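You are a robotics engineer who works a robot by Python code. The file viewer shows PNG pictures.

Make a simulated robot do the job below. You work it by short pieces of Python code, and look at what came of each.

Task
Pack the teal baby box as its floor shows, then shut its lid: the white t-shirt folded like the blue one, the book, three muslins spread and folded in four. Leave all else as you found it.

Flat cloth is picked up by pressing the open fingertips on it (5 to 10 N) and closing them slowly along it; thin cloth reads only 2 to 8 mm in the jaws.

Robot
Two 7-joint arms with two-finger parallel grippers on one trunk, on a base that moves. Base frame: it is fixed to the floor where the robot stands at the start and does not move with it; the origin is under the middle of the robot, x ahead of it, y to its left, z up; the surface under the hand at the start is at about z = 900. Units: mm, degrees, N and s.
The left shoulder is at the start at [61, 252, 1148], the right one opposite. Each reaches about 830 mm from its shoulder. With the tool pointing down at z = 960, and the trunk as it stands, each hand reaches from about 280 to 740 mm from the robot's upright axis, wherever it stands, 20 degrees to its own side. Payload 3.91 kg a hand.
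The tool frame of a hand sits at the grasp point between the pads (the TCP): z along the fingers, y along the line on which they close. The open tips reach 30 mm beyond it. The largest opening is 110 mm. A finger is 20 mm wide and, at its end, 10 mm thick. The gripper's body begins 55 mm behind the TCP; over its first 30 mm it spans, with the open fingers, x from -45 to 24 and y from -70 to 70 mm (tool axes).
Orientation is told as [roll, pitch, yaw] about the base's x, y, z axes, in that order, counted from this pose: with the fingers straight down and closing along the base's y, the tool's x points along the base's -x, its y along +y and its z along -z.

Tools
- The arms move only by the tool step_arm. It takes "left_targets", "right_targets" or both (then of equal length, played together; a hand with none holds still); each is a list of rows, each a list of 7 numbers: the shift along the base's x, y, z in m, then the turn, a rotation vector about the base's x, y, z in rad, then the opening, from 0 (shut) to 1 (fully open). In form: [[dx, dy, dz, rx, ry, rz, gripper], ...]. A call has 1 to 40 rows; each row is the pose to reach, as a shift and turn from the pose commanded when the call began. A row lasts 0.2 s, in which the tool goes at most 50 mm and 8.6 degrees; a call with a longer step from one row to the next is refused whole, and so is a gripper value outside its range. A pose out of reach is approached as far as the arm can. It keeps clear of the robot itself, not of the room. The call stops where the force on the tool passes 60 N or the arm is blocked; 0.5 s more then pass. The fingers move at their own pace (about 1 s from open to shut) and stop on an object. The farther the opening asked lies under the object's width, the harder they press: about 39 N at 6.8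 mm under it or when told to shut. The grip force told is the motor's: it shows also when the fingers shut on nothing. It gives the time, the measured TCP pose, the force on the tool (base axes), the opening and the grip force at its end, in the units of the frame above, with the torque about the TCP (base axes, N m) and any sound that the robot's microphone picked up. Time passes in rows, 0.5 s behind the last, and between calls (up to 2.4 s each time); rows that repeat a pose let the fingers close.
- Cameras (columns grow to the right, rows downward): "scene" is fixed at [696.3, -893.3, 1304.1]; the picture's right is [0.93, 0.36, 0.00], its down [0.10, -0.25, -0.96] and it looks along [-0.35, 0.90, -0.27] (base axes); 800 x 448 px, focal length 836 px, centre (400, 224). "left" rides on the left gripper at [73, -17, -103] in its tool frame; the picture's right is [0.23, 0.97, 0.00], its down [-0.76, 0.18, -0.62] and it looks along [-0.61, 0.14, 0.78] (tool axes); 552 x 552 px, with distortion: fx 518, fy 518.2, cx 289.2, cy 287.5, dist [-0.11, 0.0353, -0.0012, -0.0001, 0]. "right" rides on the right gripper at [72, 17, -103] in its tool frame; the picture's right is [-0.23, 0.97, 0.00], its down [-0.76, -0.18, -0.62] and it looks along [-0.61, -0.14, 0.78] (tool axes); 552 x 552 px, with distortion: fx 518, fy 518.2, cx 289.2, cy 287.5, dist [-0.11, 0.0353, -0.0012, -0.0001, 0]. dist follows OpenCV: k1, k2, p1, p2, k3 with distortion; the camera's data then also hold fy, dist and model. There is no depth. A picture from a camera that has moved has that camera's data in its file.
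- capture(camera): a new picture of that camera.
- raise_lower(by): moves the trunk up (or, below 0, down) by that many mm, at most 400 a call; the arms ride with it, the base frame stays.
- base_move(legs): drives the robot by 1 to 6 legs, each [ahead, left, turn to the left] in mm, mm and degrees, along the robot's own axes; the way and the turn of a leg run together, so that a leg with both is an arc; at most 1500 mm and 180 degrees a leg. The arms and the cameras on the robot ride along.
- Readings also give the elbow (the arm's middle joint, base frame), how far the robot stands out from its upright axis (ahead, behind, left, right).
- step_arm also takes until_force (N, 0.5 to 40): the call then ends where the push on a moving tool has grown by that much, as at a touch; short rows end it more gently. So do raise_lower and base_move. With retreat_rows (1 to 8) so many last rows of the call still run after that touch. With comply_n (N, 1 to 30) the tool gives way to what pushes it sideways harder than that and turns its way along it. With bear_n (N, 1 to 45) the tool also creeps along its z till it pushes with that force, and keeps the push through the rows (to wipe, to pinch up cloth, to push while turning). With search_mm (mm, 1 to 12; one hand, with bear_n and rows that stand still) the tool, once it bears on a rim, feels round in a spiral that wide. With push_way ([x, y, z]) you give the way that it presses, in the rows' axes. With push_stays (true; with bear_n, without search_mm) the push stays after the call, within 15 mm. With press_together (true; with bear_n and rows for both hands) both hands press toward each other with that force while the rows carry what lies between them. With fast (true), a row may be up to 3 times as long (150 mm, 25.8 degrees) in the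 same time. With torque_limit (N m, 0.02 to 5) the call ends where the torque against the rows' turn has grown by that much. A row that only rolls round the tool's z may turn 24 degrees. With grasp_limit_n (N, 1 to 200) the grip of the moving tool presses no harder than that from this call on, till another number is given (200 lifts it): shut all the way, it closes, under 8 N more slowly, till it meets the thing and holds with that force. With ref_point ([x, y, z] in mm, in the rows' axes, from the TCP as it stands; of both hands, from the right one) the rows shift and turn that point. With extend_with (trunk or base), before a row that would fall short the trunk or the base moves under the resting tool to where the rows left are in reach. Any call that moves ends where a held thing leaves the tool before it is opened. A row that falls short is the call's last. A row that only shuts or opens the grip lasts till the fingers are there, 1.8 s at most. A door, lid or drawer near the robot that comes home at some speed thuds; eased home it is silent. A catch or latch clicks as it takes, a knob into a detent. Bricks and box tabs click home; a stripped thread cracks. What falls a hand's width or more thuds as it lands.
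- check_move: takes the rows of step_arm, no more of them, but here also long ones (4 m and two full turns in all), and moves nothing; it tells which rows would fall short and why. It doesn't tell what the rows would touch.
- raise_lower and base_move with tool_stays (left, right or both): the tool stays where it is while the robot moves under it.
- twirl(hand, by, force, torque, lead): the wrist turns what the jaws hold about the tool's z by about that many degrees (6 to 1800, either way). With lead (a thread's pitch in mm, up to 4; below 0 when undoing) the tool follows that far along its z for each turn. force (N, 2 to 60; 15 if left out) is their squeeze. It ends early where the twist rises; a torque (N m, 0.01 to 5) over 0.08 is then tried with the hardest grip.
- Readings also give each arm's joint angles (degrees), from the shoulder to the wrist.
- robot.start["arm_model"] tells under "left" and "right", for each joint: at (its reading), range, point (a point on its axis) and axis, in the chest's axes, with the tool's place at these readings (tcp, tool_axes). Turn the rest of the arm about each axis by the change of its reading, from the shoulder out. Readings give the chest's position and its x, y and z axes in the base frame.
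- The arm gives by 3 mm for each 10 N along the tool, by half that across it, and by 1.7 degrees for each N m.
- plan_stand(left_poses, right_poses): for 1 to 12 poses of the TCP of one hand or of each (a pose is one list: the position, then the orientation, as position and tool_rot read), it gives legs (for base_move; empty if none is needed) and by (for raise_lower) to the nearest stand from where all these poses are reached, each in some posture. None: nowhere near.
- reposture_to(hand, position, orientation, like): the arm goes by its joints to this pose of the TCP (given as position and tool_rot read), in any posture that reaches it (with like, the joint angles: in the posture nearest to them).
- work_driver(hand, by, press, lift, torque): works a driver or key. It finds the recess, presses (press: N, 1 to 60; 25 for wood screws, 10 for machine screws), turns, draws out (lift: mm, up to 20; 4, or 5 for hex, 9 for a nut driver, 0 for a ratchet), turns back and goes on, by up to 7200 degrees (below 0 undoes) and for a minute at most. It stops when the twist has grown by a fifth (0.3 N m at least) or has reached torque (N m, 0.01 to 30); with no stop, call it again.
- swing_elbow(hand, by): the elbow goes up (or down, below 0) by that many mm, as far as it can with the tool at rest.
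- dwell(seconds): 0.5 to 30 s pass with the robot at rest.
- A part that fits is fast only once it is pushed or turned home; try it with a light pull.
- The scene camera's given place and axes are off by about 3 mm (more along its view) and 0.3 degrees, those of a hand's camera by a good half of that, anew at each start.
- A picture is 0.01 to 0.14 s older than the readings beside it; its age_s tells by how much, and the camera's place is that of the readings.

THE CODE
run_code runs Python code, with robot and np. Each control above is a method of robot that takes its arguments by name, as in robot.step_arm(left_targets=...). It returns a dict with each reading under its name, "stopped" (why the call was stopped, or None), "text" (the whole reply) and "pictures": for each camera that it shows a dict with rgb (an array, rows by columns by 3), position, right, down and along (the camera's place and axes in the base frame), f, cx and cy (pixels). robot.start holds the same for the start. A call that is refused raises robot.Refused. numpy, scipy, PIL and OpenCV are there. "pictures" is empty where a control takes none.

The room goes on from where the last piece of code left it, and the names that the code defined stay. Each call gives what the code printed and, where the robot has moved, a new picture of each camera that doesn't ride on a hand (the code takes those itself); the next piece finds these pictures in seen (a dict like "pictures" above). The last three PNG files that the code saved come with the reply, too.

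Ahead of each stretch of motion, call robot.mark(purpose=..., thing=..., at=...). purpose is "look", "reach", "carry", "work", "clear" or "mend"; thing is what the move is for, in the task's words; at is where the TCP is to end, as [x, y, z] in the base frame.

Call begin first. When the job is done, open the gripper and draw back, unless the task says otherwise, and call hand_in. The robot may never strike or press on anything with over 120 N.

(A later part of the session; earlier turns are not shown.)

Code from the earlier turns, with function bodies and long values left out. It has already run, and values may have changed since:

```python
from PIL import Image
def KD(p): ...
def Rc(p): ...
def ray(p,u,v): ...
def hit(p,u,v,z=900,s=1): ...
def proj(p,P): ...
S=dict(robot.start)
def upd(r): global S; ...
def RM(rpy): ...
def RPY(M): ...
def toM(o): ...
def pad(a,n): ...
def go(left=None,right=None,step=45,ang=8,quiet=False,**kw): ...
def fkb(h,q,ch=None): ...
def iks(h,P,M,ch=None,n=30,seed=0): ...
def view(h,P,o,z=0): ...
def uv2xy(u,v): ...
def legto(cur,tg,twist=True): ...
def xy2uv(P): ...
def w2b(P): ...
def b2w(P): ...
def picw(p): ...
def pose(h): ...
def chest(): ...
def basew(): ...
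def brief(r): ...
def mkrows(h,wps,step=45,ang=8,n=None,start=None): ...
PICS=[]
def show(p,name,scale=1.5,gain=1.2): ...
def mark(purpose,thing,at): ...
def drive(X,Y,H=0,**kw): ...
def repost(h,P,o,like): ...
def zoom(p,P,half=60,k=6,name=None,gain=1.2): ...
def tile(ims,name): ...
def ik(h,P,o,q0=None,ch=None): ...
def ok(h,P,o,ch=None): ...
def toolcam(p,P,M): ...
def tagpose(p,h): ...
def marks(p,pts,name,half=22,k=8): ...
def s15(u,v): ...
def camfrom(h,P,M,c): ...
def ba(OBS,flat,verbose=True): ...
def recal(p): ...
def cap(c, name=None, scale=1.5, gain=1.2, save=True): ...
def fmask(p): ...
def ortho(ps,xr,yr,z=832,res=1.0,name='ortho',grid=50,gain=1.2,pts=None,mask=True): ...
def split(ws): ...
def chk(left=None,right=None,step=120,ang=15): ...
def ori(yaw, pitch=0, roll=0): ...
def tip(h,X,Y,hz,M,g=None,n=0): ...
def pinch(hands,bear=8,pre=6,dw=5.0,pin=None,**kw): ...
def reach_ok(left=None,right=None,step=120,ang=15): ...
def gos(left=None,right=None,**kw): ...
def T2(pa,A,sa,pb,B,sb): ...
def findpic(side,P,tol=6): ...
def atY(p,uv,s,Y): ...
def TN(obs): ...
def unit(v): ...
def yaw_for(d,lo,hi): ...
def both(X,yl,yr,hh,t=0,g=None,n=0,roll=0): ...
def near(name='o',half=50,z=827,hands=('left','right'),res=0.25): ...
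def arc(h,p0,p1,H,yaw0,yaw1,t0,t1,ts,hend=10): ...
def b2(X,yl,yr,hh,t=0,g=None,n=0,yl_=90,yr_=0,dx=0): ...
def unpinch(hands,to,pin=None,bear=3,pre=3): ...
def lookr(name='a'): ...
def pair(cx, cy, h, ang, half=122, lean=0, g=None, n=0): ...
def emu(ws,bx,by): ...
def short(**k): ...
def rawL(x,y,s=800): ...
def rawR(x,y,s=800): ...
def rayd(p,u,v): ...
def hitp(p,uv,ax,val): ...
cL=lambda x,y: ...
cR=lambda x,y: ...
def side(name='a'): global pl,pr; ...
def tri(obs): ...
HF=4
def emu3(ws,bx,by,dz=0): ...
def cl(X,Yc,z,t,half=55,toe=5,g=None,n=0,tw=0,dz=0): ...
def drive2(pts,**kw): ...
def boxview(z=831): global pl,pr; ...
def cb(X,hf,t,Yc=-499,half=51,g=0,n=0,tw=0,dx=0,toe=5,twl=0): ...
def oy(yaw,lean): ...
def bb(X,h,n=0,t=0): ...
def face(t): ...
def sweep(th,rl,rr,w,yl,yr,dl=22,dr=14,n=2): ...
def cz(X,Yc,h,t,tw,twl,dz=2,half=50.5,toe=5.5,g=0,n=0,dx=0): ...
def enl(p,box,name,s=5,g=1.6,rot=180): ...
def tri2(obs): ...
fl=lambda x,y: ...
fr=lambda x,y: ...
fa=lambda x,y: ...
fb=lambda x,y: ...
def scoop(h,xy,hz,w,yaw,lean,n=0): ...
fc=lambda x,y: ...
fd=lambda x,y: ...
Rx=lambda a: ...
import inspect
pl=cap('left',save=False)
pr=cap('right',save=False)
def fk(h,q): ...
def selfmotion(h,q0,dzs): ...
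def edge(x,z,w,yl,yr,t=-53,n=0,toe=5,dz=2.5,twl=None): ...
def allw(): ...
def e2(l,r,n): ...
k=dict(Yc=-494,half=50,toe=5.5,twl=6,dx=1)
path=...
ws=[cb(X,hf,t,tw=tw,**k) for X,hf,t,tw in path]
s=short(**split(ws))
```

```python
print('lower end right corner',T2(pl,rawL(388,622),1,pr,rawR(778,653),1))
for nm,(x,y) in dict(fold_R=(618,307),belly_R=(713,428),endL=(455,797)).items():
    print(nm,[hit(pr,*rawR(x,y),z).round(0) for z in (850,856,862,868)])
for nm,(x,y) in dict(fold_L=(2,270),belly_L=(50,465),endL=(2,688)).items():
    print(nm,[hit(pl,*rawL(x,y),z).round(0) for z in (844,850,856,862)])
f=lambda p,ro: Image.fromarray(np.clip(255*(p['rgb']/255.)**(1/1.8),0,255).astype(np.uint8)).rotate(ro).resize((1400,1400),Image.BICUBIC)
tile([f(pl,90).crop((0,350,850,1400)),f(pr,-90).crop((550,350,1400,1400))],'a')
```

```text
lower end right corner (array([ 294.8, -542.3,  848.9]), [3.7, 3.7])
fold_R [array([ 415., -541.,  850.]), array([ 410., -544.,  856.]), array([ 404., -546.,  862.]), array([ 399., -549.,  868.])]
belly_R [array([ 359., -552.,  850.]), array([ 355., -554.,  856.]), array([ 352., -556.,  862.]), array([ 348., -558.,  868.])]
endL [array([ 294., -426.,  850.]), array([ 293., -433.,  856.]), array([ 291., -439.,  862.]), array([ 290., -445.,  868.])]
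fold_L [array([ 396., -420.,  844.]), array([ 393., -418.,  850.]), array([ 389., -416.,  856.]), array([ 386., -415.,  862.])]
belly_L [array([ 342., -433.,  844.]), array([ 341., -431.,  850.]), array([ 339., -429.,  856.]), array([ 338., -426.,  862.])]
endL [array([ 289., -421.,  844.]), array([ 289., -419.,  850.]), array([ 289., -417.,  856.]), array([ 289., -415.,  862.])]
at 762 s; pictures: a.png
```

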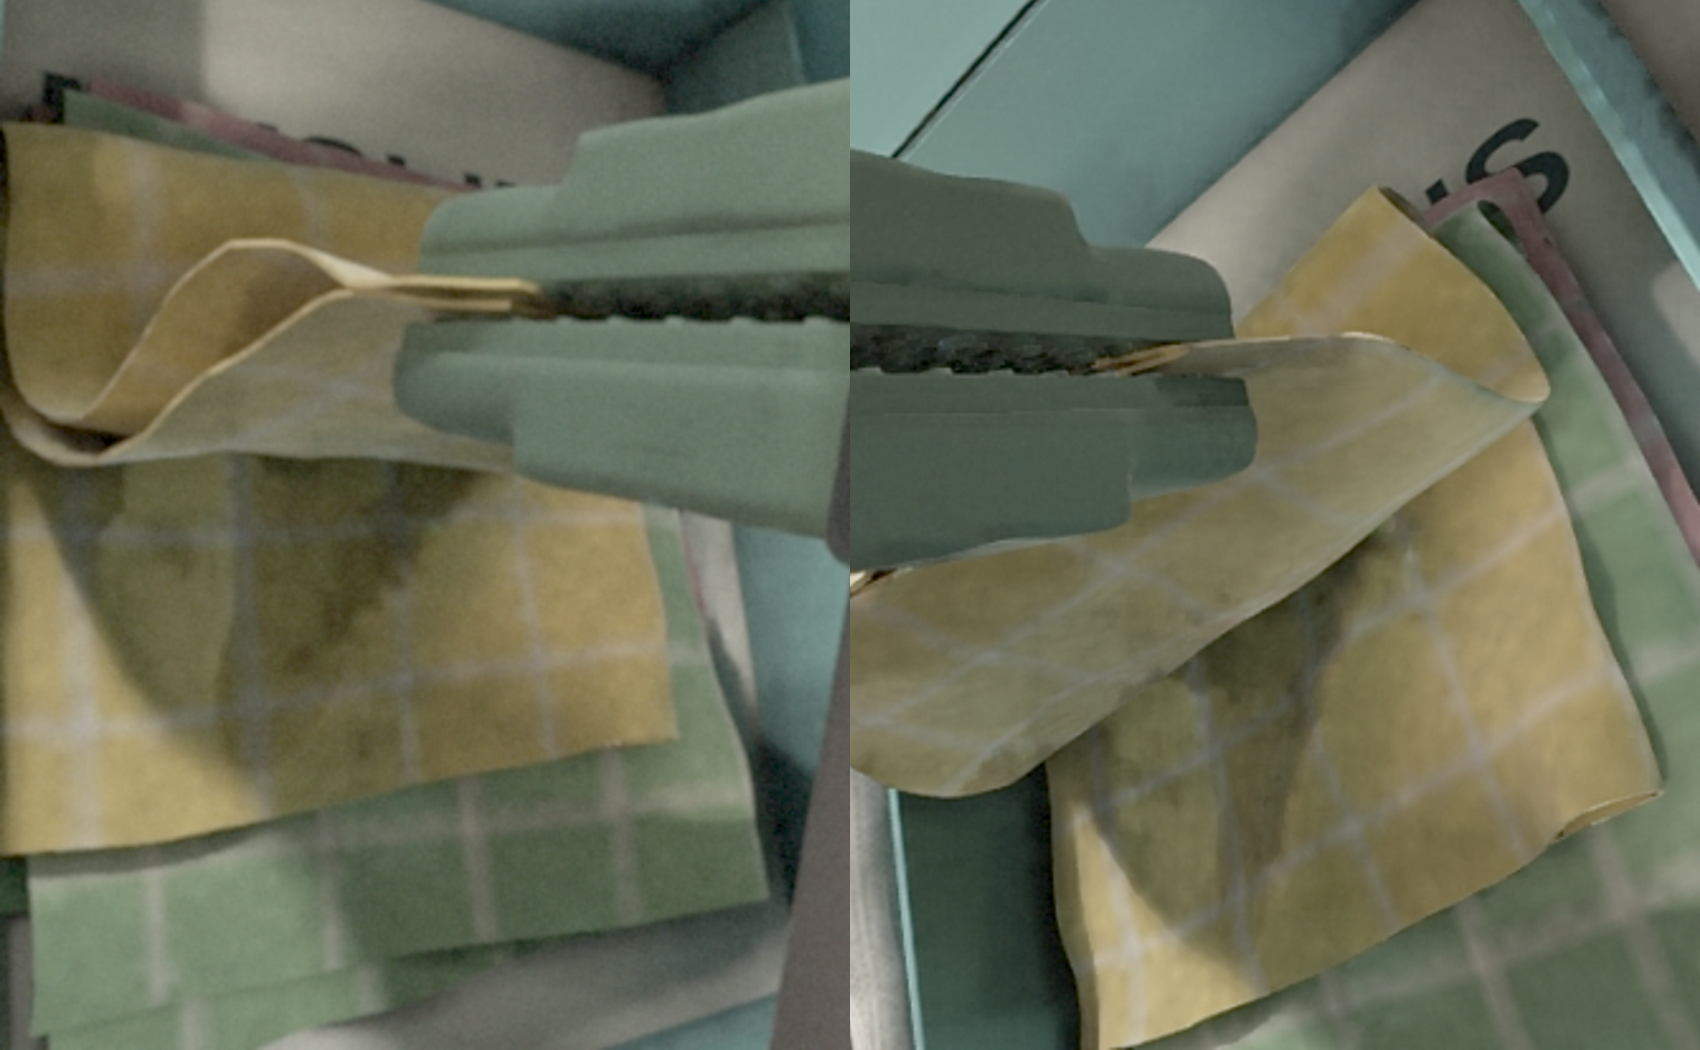

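```python
mark('mend','yellow muslin',[325,-444,930])
path=[(352,140,-30,20),(342,200,-37,19),(296,256,-38,18),(262,292,-40,18),(250,297,-40,18),(250,278,-40,18),(262,265,-39,18),(288,240,-38,18),(338,190,-38,19),(393,136,-38,20),(381,128,-35,20),(357,106,-28,20),(337,86,-21,20)]
ws=[cb(X,hf,t,tw=tw,**k) for X,hf,t,tw in path]
s=short(**split(ws)); print(s)
if s=='OK':
    gos(**split(ws[:5]),step=22)
    gos(**split(ws[5:]),step=15)
    boxview(852)
```

```text
OK
t 765.2 stopped: None
  left [ 231.5 -441.3 1141.5] [ 39.7  -0.1 -98.1] F [-0.   0.1  0.3] w 2.2 gf 23.1 J [109, 21, -61, 119, -122, 110, 164]
  right [ 230.4 -546.4 1147.5] [-39.1 -15.7  79.8] F [-0.4 -1.7 -0.3] w 2.2 gf 23.7 J [145, 26, -98, 120, -104, 77, -157]
  > left joints allow a turn about the tool's z of: [350.0, -10.0]
  > right joints allow a turn about the tool's z of: [340.0, -20.0]
t 771.5 stopped: None
  left [ 326.5 -440.9  936.4] [ 21.   -3.1 -97.6] F [0.3 0.1 0. ] w 2.2 gf 23.8 J [94, 19, -71, 91, -125, 88, 148]
  right [ 326.4 -547.1  941.1] [-20.1 -12.2  73.2] F [ 0.  -1.3 -0.1] w 2.2 gf 23.1 J [122, 20, -109, 93, -105, 62, -171]
  > left joints allow a turn about the tool's z of: [330.0, -50.0]
  > right joints allow a turn about the tool's z of: [360.0, 0.0]
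at 772 s; pictures: scene, a.png, o.png
```

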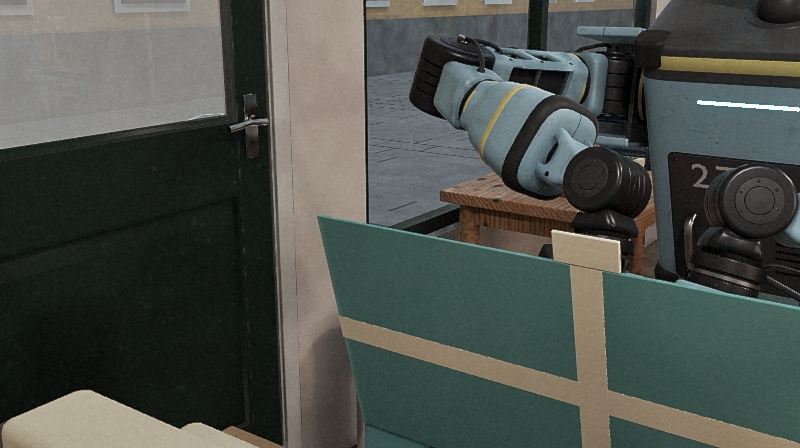

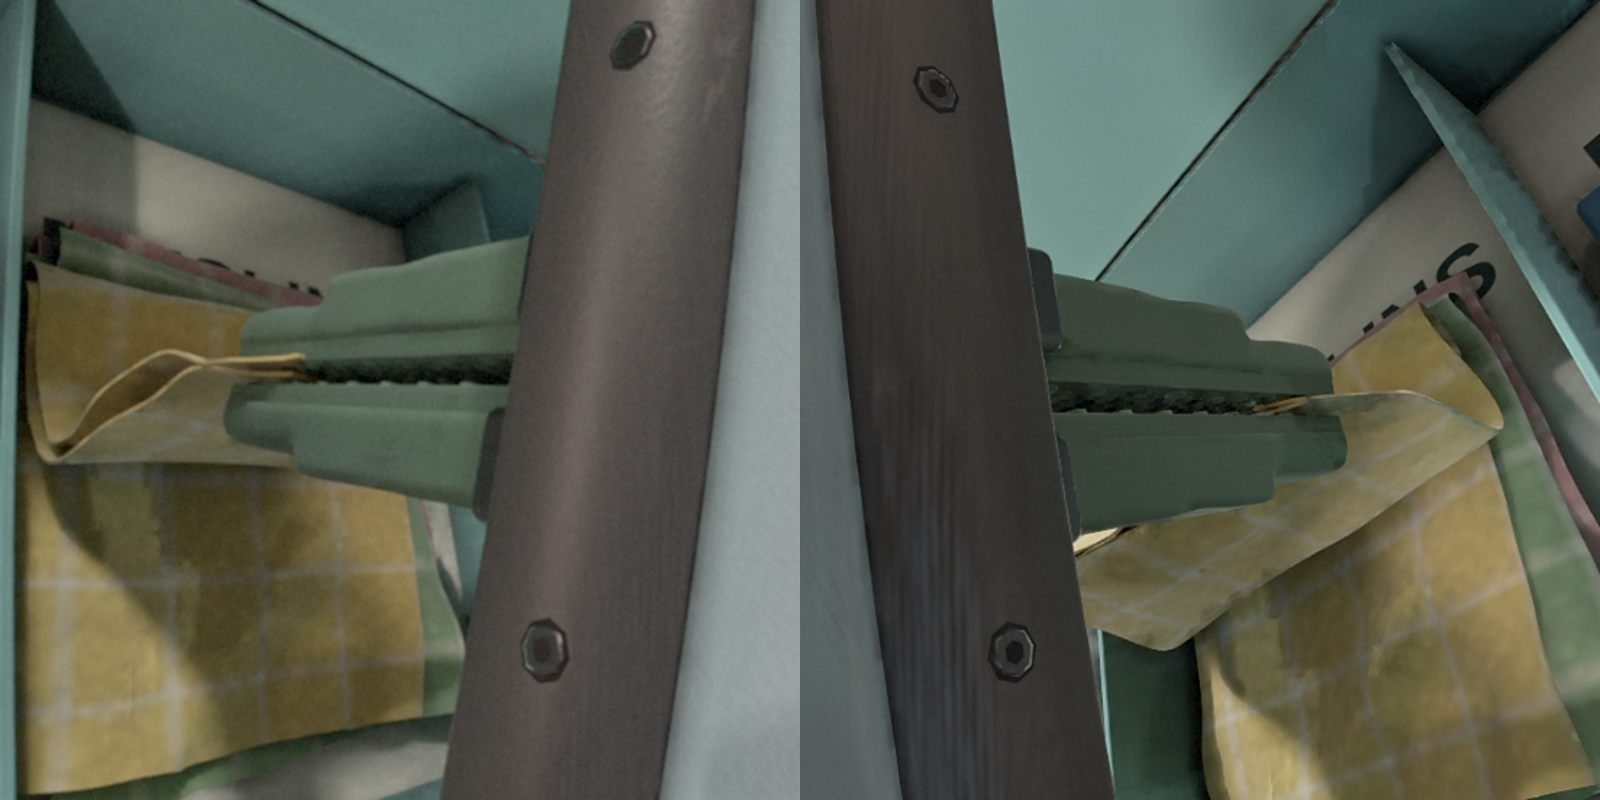

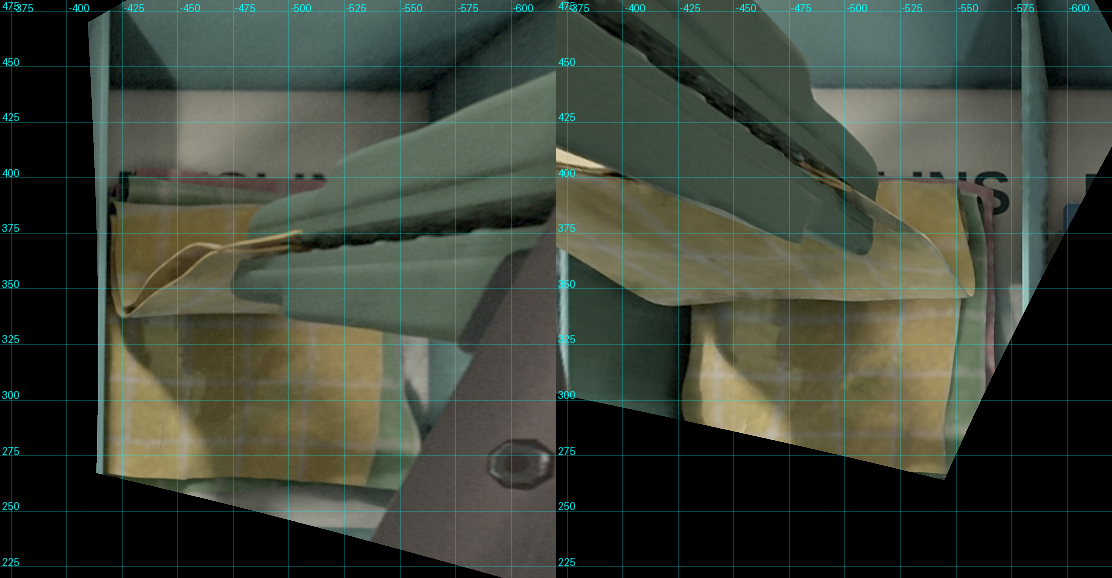

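```python
mark('work','yellow muslin',[282,-441,895])
k2=dict(Yc=-491,half=50,toe=6,twl=6,tw=21,dx=2)
ws=[cb(320,70,-19,**k2),cb(303,54,-18,**k2),cb(290,44,-18,**k2)]
rel=[cb(289,46,-18,g=0.14,n=3,**k2),cb(288,58,-18,g=0.14,n=2,**k2),cb(287,85,-18,g=0.14,n=2,**k2),cb(300,150,-15,-492,half=66,g=0.25,tw=30,dx=3,toe=6,twl=15)]
s=short(**split(ws+rel)); print(s)
if s=='OK':
    gos(**split(ws),step=12)
    boxview(856)
```

```text
OK
t 773.6 stopped: None
  left [ 281.1 -437.3  894.4] [ 17.9  -4.  -97.4] F [0.5 0.  0.1] w 2.2 gf 24.1 J [88, 22, -72, 99, -126, 88, 153]
  right [ 281.6 -543.6  899.9] [-17.3 -12.1  71.7] F [ 0.  -1.3  0. ] w 2.2 gf 23.3 J [119, 21, -111, 100, -109, 62, -162]
  > left joints allow a turn about the tool's z of: [340.0, -50.0]
  > right joints allow a turn about the tool's z of: [360.0, -10.0]
at 774 s; pictures: scene, a.png, o.png
```

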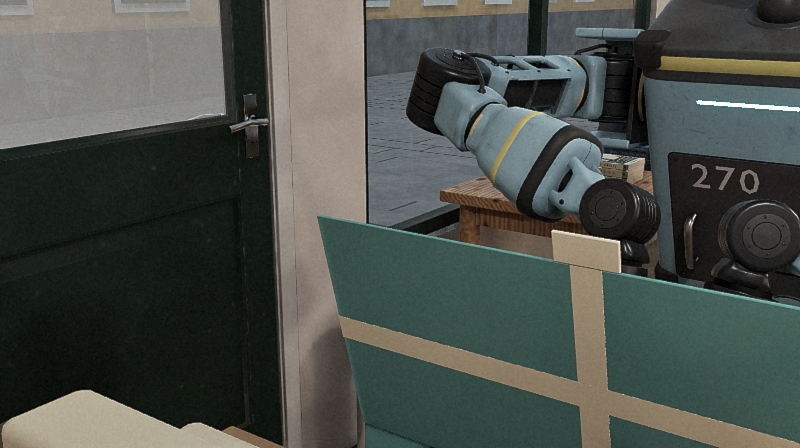

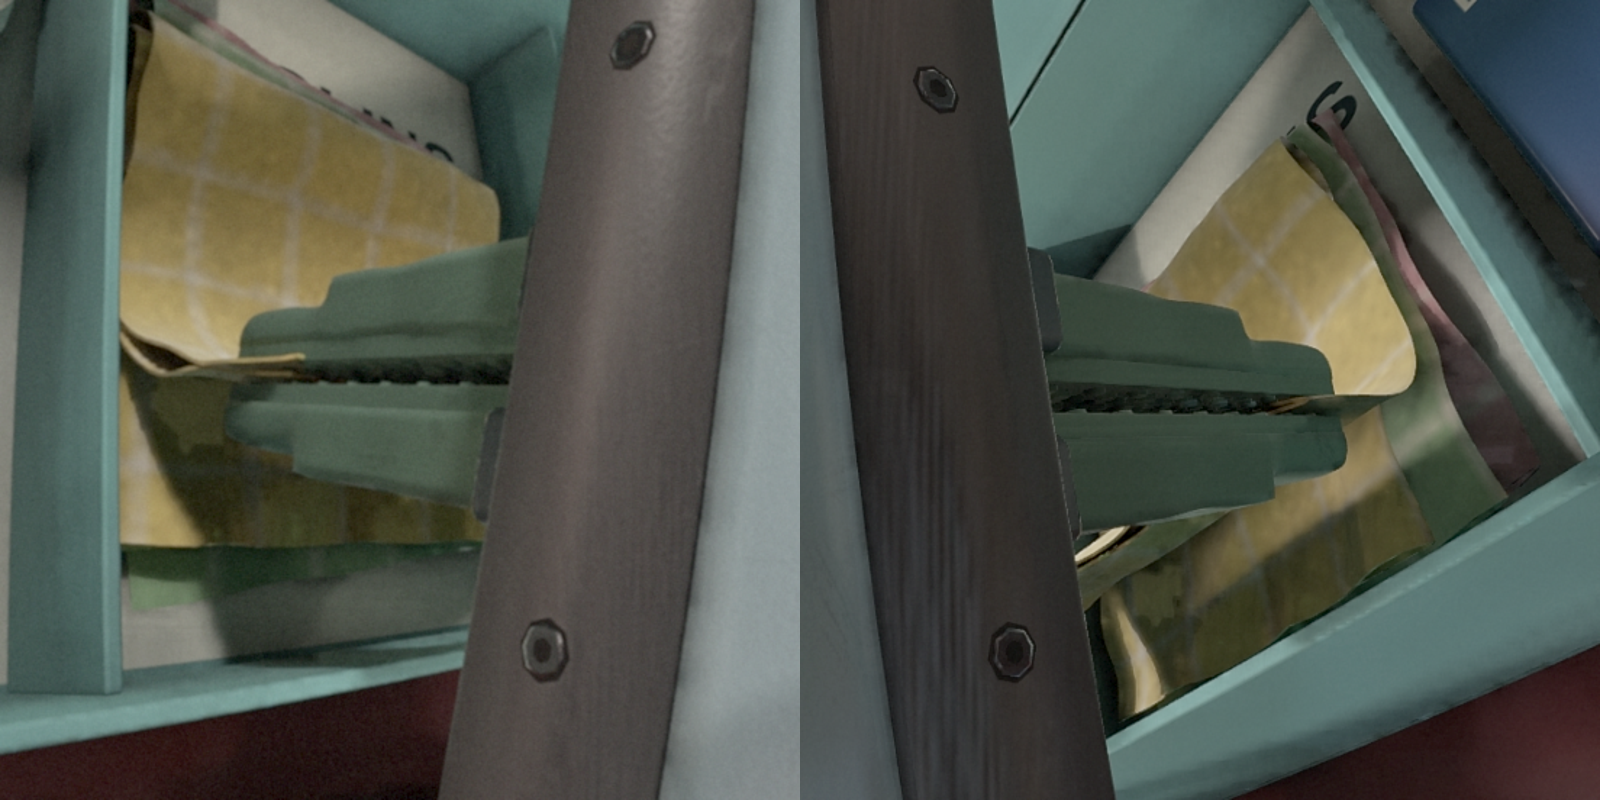

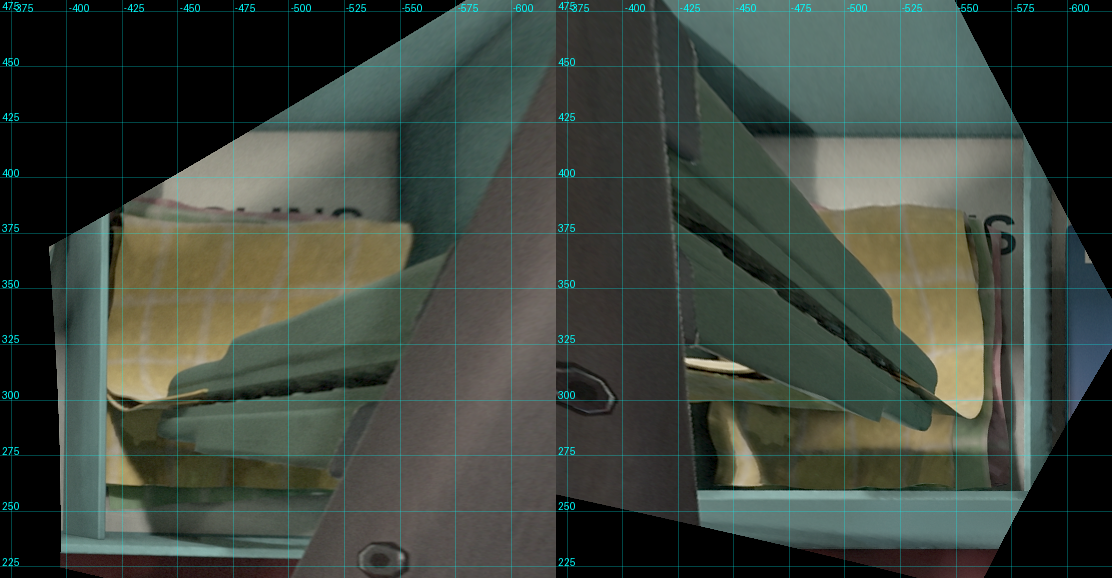

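```python
mark('clear','yellow muslin',[292,-424,1000])
rel=[cb(287,45,-18,g=0.14,n=3,**k2),cb(284,56,-18,g=0.14,n=2,**k2),cb(284,85,-18,g=0.14,n=2,**k2),cb(300,150,-15,-492,half=66,g=0.25,tw=30,dx=3,toe=6,twl=15)]
gos(**split(rel),step=20)
boxview(856)
```

```text
t 776.2 stopped: None
  left [ 292.2 -423.1 1000.9] [  14.7   -1.8 -106.1] F [0.3 0.4 0.1] w 27.4 gf 0.1 J [99, 22, -66, 97, -113, 98, 141]
  right [ 293.  -560.8 1006.7] [-13.5 -13.   62.2] F [-0.2 -1.5  0.1] w 27.4 gf 0.0 J [127, 24, -103, 99, -95, 71, -164]
  > left joints allow a turn about the tool's z of: [310.0, -40.0]
  > right joints allow a turn about the tool's z of: [340.0, 0.0]
at 776 s; pictures: scene, a.png, o.png
```

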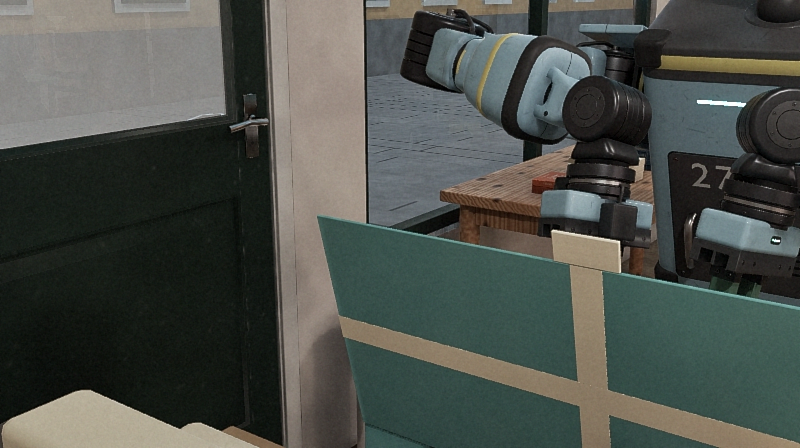

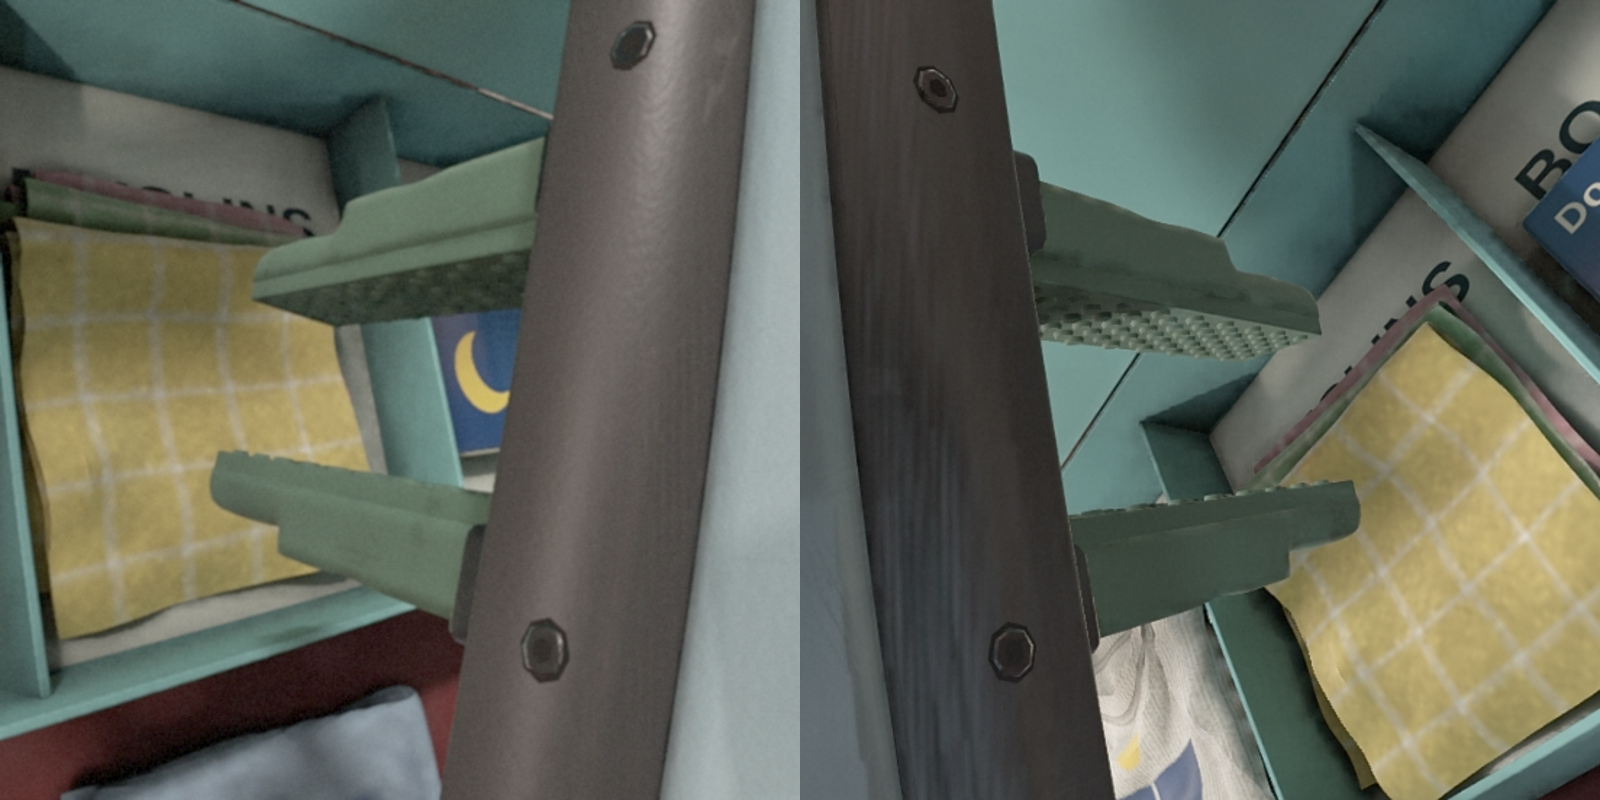

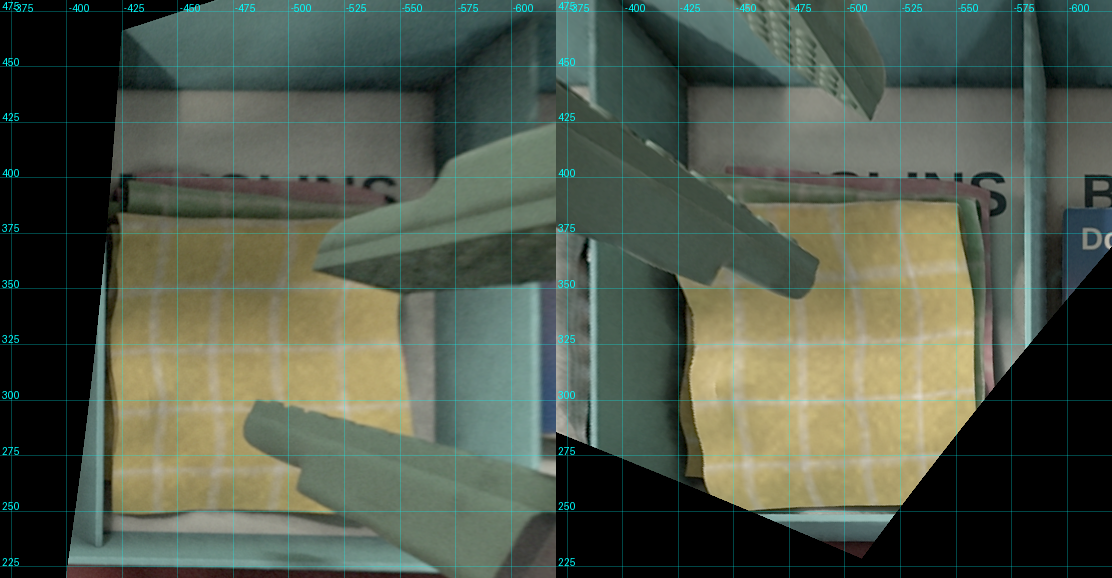

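```python
print(type(PICS),len(PICS))
try: print(list(PICS.keys())[-60:])
except Exception as e: print(e)
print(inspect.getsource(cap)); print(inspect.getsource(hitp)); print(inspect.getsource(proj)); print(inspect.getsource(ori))
for h in ('left','right'):
    print(h,b2w(fk(h,S[h+'_joint angles'])[2][1]).round(0))
print(S['trunk travel left (down, up)'],b2w(np.array(S['chest position'])),S['chest axes'],S['stands out'])
ps=cap('scene',save=False)
Image.fromarray(ps['rgb']).crop((300,180,800,448)).resize((1500,804),Image.BICUBIC).save('a.png')
```

```text
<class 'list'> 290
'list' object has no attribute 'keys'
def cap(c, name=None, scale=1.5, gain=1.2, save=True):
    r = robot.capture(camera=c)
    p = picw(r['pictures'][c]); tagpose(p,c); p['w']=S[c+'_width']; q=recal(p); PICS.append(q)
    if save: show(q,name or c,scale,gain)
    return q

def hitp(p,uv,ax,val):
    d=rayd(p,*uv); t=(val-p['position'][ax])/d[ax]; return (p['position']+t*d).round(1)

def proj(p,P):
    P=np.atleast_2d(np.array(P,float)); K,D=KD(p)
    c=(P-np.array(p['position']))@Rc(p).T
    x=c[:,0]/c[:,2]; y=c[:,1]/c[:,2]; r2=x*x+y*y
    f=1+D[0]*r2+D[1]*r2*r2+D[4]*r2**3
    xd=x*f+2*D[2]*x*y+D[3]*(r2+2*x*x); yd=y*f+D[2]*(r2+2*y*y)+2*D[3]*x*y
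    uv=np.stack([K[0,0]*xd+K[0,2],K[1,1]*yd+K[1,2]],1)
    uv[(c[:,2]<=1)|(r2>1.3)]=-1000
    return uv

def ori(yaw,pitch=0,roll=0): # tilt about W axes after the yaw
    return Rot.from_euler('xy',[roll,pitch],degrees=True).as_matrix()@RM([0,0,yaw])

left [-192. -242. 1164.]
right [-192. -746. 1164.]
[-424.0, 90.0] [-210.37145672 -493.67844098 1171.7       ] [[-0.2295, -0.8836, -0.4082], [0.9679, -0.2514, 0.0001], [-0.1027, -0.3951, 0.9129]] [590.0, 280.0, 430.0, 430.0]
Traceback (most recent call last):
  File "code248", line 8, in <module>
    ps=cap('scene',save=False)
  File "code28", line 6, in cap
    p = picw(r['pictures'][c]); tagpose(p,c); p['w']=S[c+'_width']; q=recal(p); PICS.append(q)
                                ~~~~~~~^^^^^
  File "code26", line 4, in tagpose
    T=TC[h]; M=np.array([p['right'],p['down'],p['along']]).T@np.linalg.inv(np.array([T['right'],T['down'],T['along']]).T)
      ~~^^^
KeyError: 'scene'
at 776 s; pictures: none, as the robot has not moved
```

```python
ps=picw(robot.capture(camera='scene')['pictures']['scene'])
print({k_:(np.round(v,3) if k_!='rgb' else v.shape) for k_,v in ps.items() if k_ in('position','right','down','along','f','cx','cy','rgb')})
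Image.fromarray(ps['rgb']).crop((300,180,800,448)).resize((1500,804),Image.BICUBIC).save('a.png')
tabp=np.array([552,-460,1135.])
c=[]
for i,p in enumerate(PICS):
    uv=proj(p,tabp)[0]
    if 10<uv[0]<540 and 10<uv[1]<540: c.append((i,uv.round(0),np.round(p['position'])))
for x in c: print(x)
```

```text
{'position': array([1065.507, -242.214, 1304.1  ]), 'right': array([-0.585,  0.811,  0.   ]), 'down': array([ 0.218,  0.157, -0.963]), 'along': array([-0.781, -0.563, -0.269]), 'f': np.float64(836.0), 'cx': np.float64(400.0), 'cy': np.float64(224.0), 'rgb': (448, 800, 3)}
(188, array([473., 361.]), array([-176.,  203., 1249.]))
(191, array([142., 225.]), array([ 162., -629., 1243.]))
(242, array([135., 214.]), array([ 156., -615., 1240.]))
(281, array([144., 223.]), array([ 146., -624., 1239.]))
at 776 s; pictures: a.png
```

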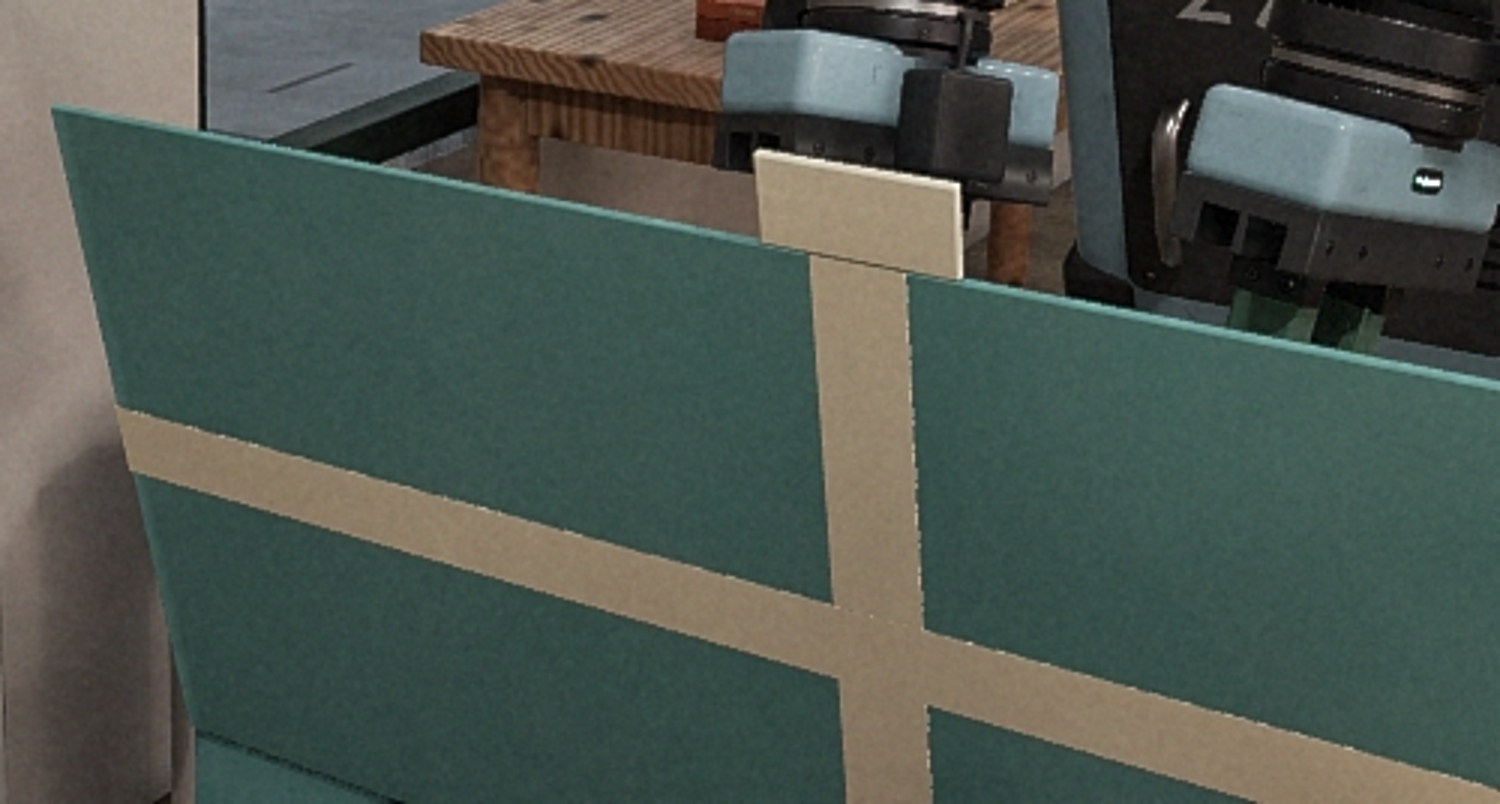

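```python
def sray(u,v):
    d=np.array(ps['along'])+np.array(ps['right'])*(u-400)/836+np.array(ps['down'])*(v-224)/836
    return np.array(ps['position']),d/np.linalg.norm(d)
def sc(x,y): return ((x+.5)/3-.5+300,(y+.5)/3-.5+180)
def shit(uv,n,c):
    o,d=sray(*uv); t=(c-n@o)/(n@d); return (o+t*d).round(1)
def x2(o1,d1,o2,d2):
    t=np.linalg.lstsq(np.array([d1,-d2]).T,o2-o1,rcond=None)[0]; a=o1+t[0]*d1;b=o2+t[1]*d2
    return ((a+b)/2).round(1), round(np.linalg.norm(a-b),1)
p=PICS[280]; print(p['position'])
print('top right corner',x2(*sray(*sc(53,108)),np.array(p['position']),rayd(p,*rawL(447,182))))
for Y in (-711,-715,-719):
    print(Y,shit(sc(53,108),np.array([0,1.,0]),Y),shit(sc(196,732),np.array([0,1.,0]),Y))
# hinge line in the current hand pictures
for nm,p,pts,raw in (('L',pl,[(245,5),(548,115)],rawL),('R',pr,[(580,5),(420,237),(265,463)],rawR)):
    print(nm,[hitp(p,raw(*q),2,z) for q in pts for z in (893,899)])
show(PICS[188],'b',2.0); show(PICS[281],'c',2.0)
```

```text
[ 179.43895327 -365.33289111 1256.12143077]
top right corner (array([ 526.2, -722.2, 1112.6]), np.float64(2.4))
-711 [ 538.3 -711.  1115.8] [ 475.3 -711.   886.4]
-715 [ 533.8 -715.  1114.2] [ 470.3 -715.   882.9]
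-719 [ 529.3 -719.  1112.6] [ 465.3 -719.   879.3]
L [array([ 461.6, -499.6,  893. ]), array([ 456.1, -494.9,  899. ]), array([ 461.5, -699. ,  893. ]), array([ 456. , -688.3,  899. ])]
R [array([ 477.9, -626.3,  893. ]), array([ 469.6, -626.2,  899. ]), array([ 478.4, -513.5,  893. ]), array([ 470.1, -517. ,  899. ]), array([ 480.5, -355.4,  893. ]), array([ 472.1, -363.8,  899. ])]
at 776 s; pictures: b.png, c.png
```

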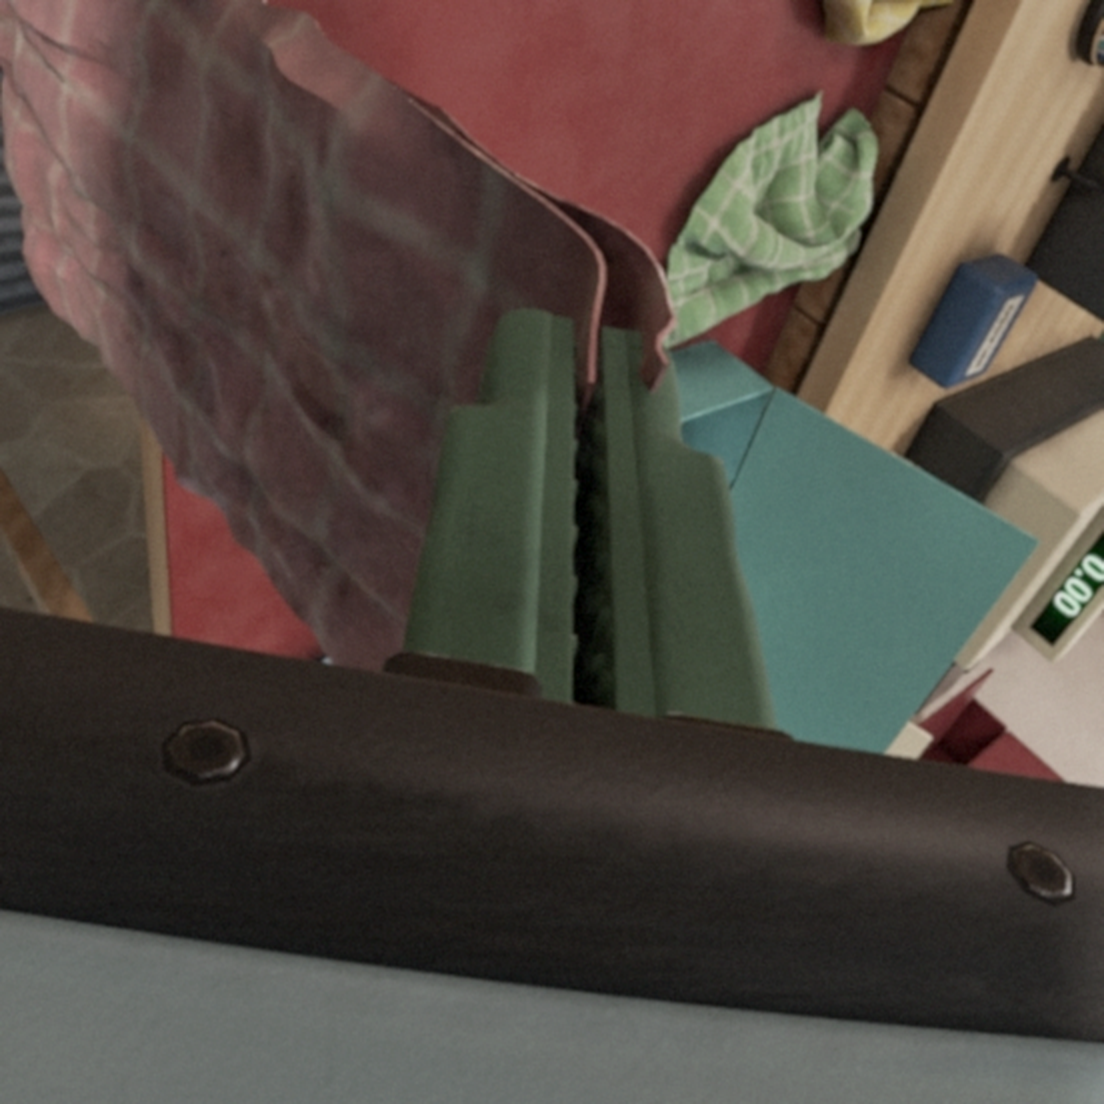

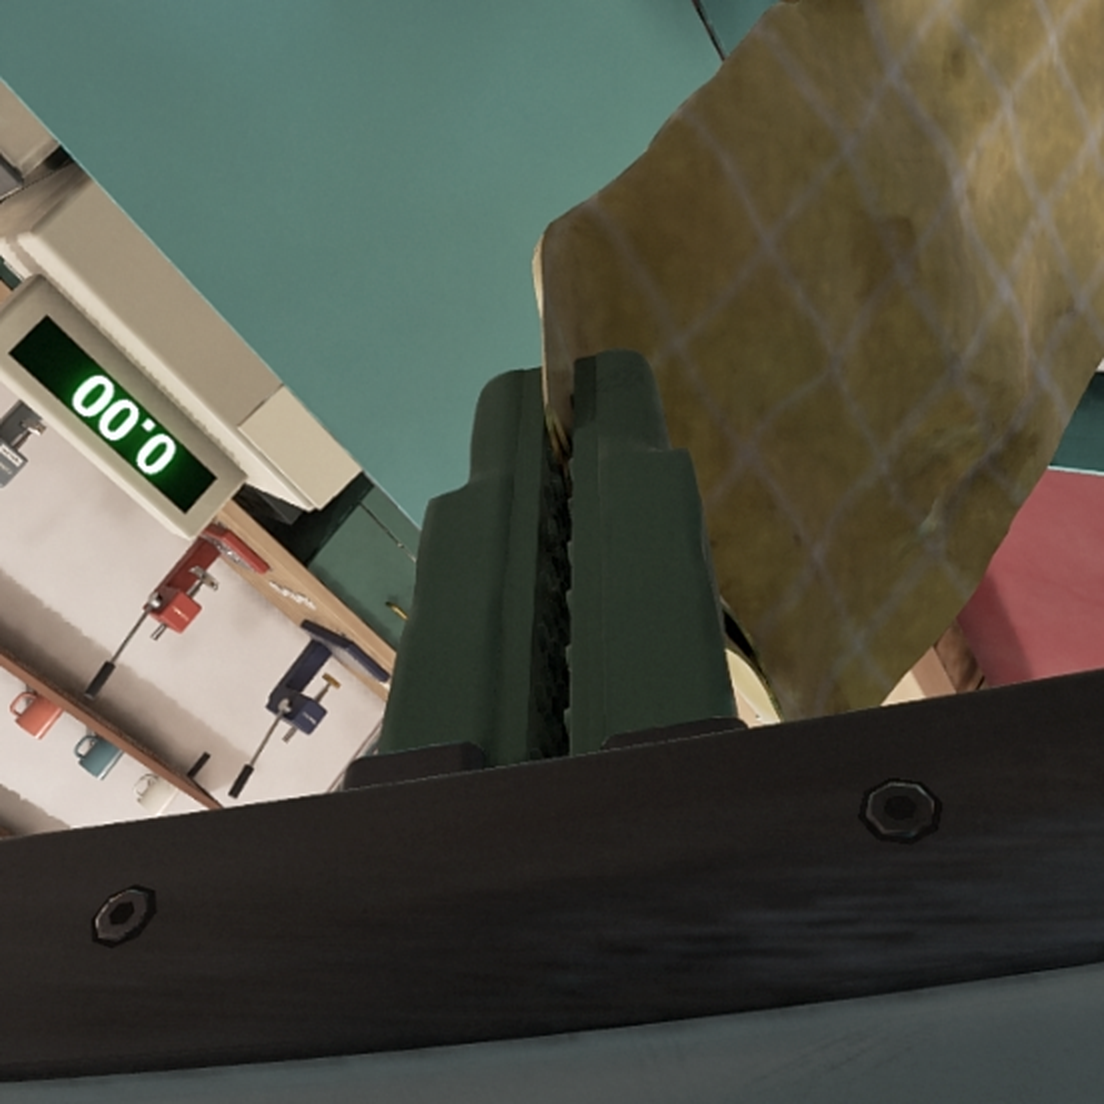

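```python
p=PICS[281]; o=np.array(p['position'])
h2=lambda x,y:((x+.5)/2-.5,(y+.5)/2-.5)
for nm,s_,r_ in (('tab base R',(762,243),(283,386)),('tab base L',(962,279),(362,470)),('tab top R',(754,152),(237,429)),('tab top L',(962,185),(315,510))):
    print(nm,x2(*sray(*sc(*s_)),o,rayd(p,*h2(*r_))))
p=PICS[188]
for Y in (-211,-215):
    print(hitp(p,h2(1038,541),1,Y),hitp(p,h2(775,390),1,Y))
# hinge from two right-hand heights
p=PICS[281]
print([hitp(p,h2(705,25),2,z) for z in (890,896,902,908)])
p=PICS[280]; print([hitp(p,rawL(40,438),2,z) for z in (884,890,896,902)])
for i in (284,285,286,287): print(i,PICS[i]['position'].round(0))
print([hitp(PICS[286],rawL(548,30),2,z) for z in (884,890,896,902)])
print([hitp(PICS[287],rawR(250,65),2,z) for z in (890,896,902,908)])
print([hitp(PICS[284],rawL(400,80),2,z) for z in (884,890,896,902)])
```

```text
tab base R (array([ 546.9, -481.7, 1120.7]), np.float64(1.4))
tab base L (array([ 544.5, -432.8, 1121.2]), np.float64(3.1))
tab top R (array([ 555.1, -481.1, 1144.9]), np.float64(1.3))
tab top L (array([ 554.8, -431.6, 1145.9]), np.float64(1.1))
[ 485.6 -211.  1118.1] [ 423.  -211.   906.7]
[ 492.  -215.  1116.8] [ 428.8 -215.   903.4]
[array([ 479.5, -476.8,  890. ]), array([ 473.8, -479.3,  896. ]), array([ 468. , -481.8,  902. ]), array([ 462.3, -484.4,  908. ])]
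[array([ 469. , -528.9,  884. ]), array([ 464.4, -526.3,  890. ]), array([ 459.7, -523.6,  896. ]), array([ 455., -521.,  902.])]
284 [ 290. -360. 1022.]
285 [ 250. -619. 1015.]
286 [ 249. -356.  981.]
287 [ 207. -615.  976.]
[array([ 429.3, -556.8,  884. ]), array([ 418.2, -544.4,  890. ]), array([ 407.1, -532.1,  896. ]), array([ 396. , -519.7,  902. ])]
[array([ 491.2, -494.2,  890. ]), array([ 471.5, -502.6,  896. ]), array([ 451.7, -511. ,  902. ]), array([ 432. , -519.4,  908. ])]
[array([ 475.2, -535.1,  884. ]), array([ 467.1, -527.5,  890. ]), array([ 459.1, -519.9,  896. ]), array([ 451.1, -512.3,  902. ])]
at 776 s; pictures: none, as the robot has not moved
```

```python
print('front rim (right frame)',[hitp(pr,rawR(*q),2,897) for q in ((690,795),(795,722),(720,798),(798,745))])
print('front rim (left frame)',[hitp(pl,rawL(*q),2,891) for q in ((5,735),(400,612),(5,720))])
HX,HZ,RT,TY=473.,897.,262.,-457.
def lid(phi,l,w,gap,d=20,n=0,dx=0,dz=0,yaw=-90,Y=None):
    a=np.radians(phi); b=np.radians(l)
    C=np.array([HX-RT*np.cos(a)+dx,TY if Y is None else Y,HZ+RT*np.sin(a)+dz])
    z=np.array([np.sin(b),0,-np.cos(b)]); f=np.array([np.cos(b),0,np.sin(b)])
    return (C+(d-30)*z+(gap-w/2)*f,ori(yaw,-l),w/110,n)
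def lidpath(l0=40,lend=50):
    pre=[lid(108,l0,66,10,d=-60),lid(108,l0,66,10,d=22)]
    arc=[lid(108,l0,60,2,22),lid(101,l0-6,42,2,22),lid(94,l0-13,26,2,21),lid(86,l0-18,16,3,20),lid(75,20,12,5,20),lid(60,30,12,6,20),lid(45,42,12,8,20),lid(30,lend-2,16,13,19),lid(15,lend,22,19,18),lid(0,lend,28,25,17)]
    return pre,arc
park=lambda by:(np.array([90,by+250,1060.]),ori(200,-10),0.5,0)
for bx,by in ((-245,-230),(-245,-280),(-245,-330),(-245,-380)):
  for l0 in (35,42):
    pre,arc=lidpath(l0)
    R=[(np.array([330,by-150,1120.]),ori(-10,-20),0.5,0)]+pre+arc
    ws=[(park(by),r_) for r_ in R]
    try: print(bx,by,l0,short(**split(emu3(ws,bx,by))))
    except Exception as e: print(bx,by,l0,'ERR',e)
```

```text
front rim (right frame) [array([ 238.3, -501.4,  897. ]), array([ 240.5, -537. ,  897. ]), array([ 234.3, -508.8,  897. ]), array([ 235.9, -534.5,  897. ])]
front rim (left frame) [array([ 235.2, -392.3,  891. ]), array([ 231.8, -523.1,  891. ]), array([ 238.6, -392.8,  891. ])]
-245 -230 35 OK
-245 -230 42 OK
-245 -280 35 OK
-245 -280 42 OK
-245 -330 35 OK
-245 -330 42 OK
-245 -380 35 right: row 12 (row 12: the arm is stretched; short by 11.0 mm and 0.0 degrees
-245 -380 42 OK
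at 776 s; pictures: scene
```

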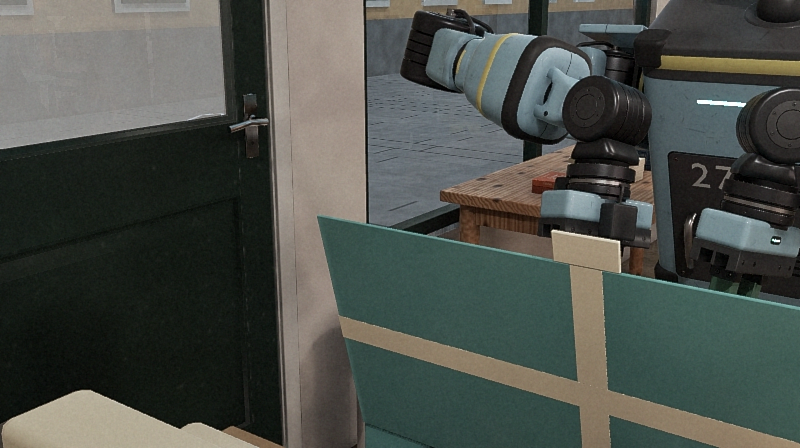

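```python
def lidpath2(l0,yaw,lend=50,Y=None):
    k=dict(yaw=yaw,Y=Y)
    pre=[lid(108,l0,74,9,d=-50,**k),lid(108,l0,74,9,d=22,**k)]
    arc=[lid(108,l0,66,2,22,**k),lid(101,l0-7,46,2,22,**k),lid(94,l0-14,28,2,21,**k),lid(86,l0-20,18,3,20,**k),lid(75,22,12,5,20,**k),lid(60,30,12,6,20,**k),lid(45,42,12,8,20,**k),lid(30,lend-2,16,13,19,**k),lid(15,lend,22,19,18,**k),lid(0,lend,28,25,17,**k)]
    return pre,arc
parkR=(np.array([90,-760,1060.]),ori(0,-10),0.5,0)
for yaw,mid in ((90,170),(270,260),(260,260)):
  for l0 in (42,46,50):
    pre,arc=lidpath2(l0,yaw,Y=-450)
    L=[(np.array([360,-420,1110.]),ori(mid,-25),0.5,0)]+pre+arc
    ws=[(l_,parkR) for l_ in L]
    try: print(yaw,l0,short(**split(ws)))
    except Exception as e: print(yaw,l0,'ERR',e)
```

```text
90 42 OK
90 46 OK
90 50 OK
270 42 left: row 15, 16, 17 (row 15: joint 5, 7 at its end; short by 54.0 mm and 0.0 degrees
270 46 left: row 15, 16, 17 (row 15: joint 5, 7 at its end; short by 54.0 mm and 0.0 degrees
270 50 left: row 15, 16, 17 (row 15: joint 5, 7 at its end; short by 54.0 mm and 0.0 degrees
260 42 left: row 15, 16, 17 (row 15: joint 5, 7 at its end; short by 11.0 mm and 0.0 degrees
260 46 left: row 15, 16, 17 (row 15: joint 5, 7 at its end; short by 11.0 mm and 0.0 degrees
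260 50 left: row 15, 16, 17 (row 15: joint 5, 7 at its end; short by 11.0 mm and 0.0 degrees
at 776 s; pictures: scene
```

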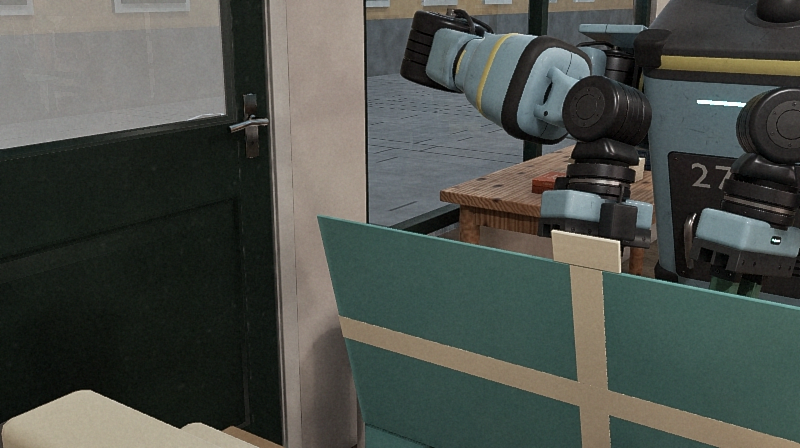

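```python
HX,HZ=466.,892.
pre,arc=lidpath2(42,90,Y=-452)
mark('reach','lid of the baby box',pre[1][0])
gos(left=[(np.array([320,-410,1060.]),ori(225,-18),0.45,0),(np.array([360,-400,1140.]),ori(172,-25),0.67,0)],right=[(np.array([230,-640,1060.]),ori(35,-10),0.4,0),parkR])
pl=cap('left',save=False); pr=cap('right',save=False)
f=lambda p,ro: Image.fromarray(np.clip(255*(p['rgb']/255.)**(1/1.5),0,255).astype(np.uint8)).rotate(ro).resize((900,900),Image.BICUBIC)
tile([f(pl,0),f(pr,180)],'a')
ortho([pl],(200,500),(-640,-180),z=845,res=0.45,name='o',grid=25,mask=False,gain=1.5);
```

```text
t 778.8 stopped: None
  left [ 360.8 -400.  1140.1] [ -3.9  24.6 171.1] F [0.2 0.5 0.2] w 73.6 gf 0.1 J [120, 20, -73, 82, -108, 97, 50]
  right [  90.1 -759.8 1060.2] [  0.2 -10.1  -0.1] F [-0.1 -1.3 -0.1] w 55.1 gf 0.1 J [143, 68, -102, 142, -80, 88, -107]
  > left joints allow a turn about the tool's z of: [220.0, -130.0]
  > right joints allow a turn about the tool's z of: [280.0, -60.0]
at 779 s; pictures: scene, a.png, o.png
```

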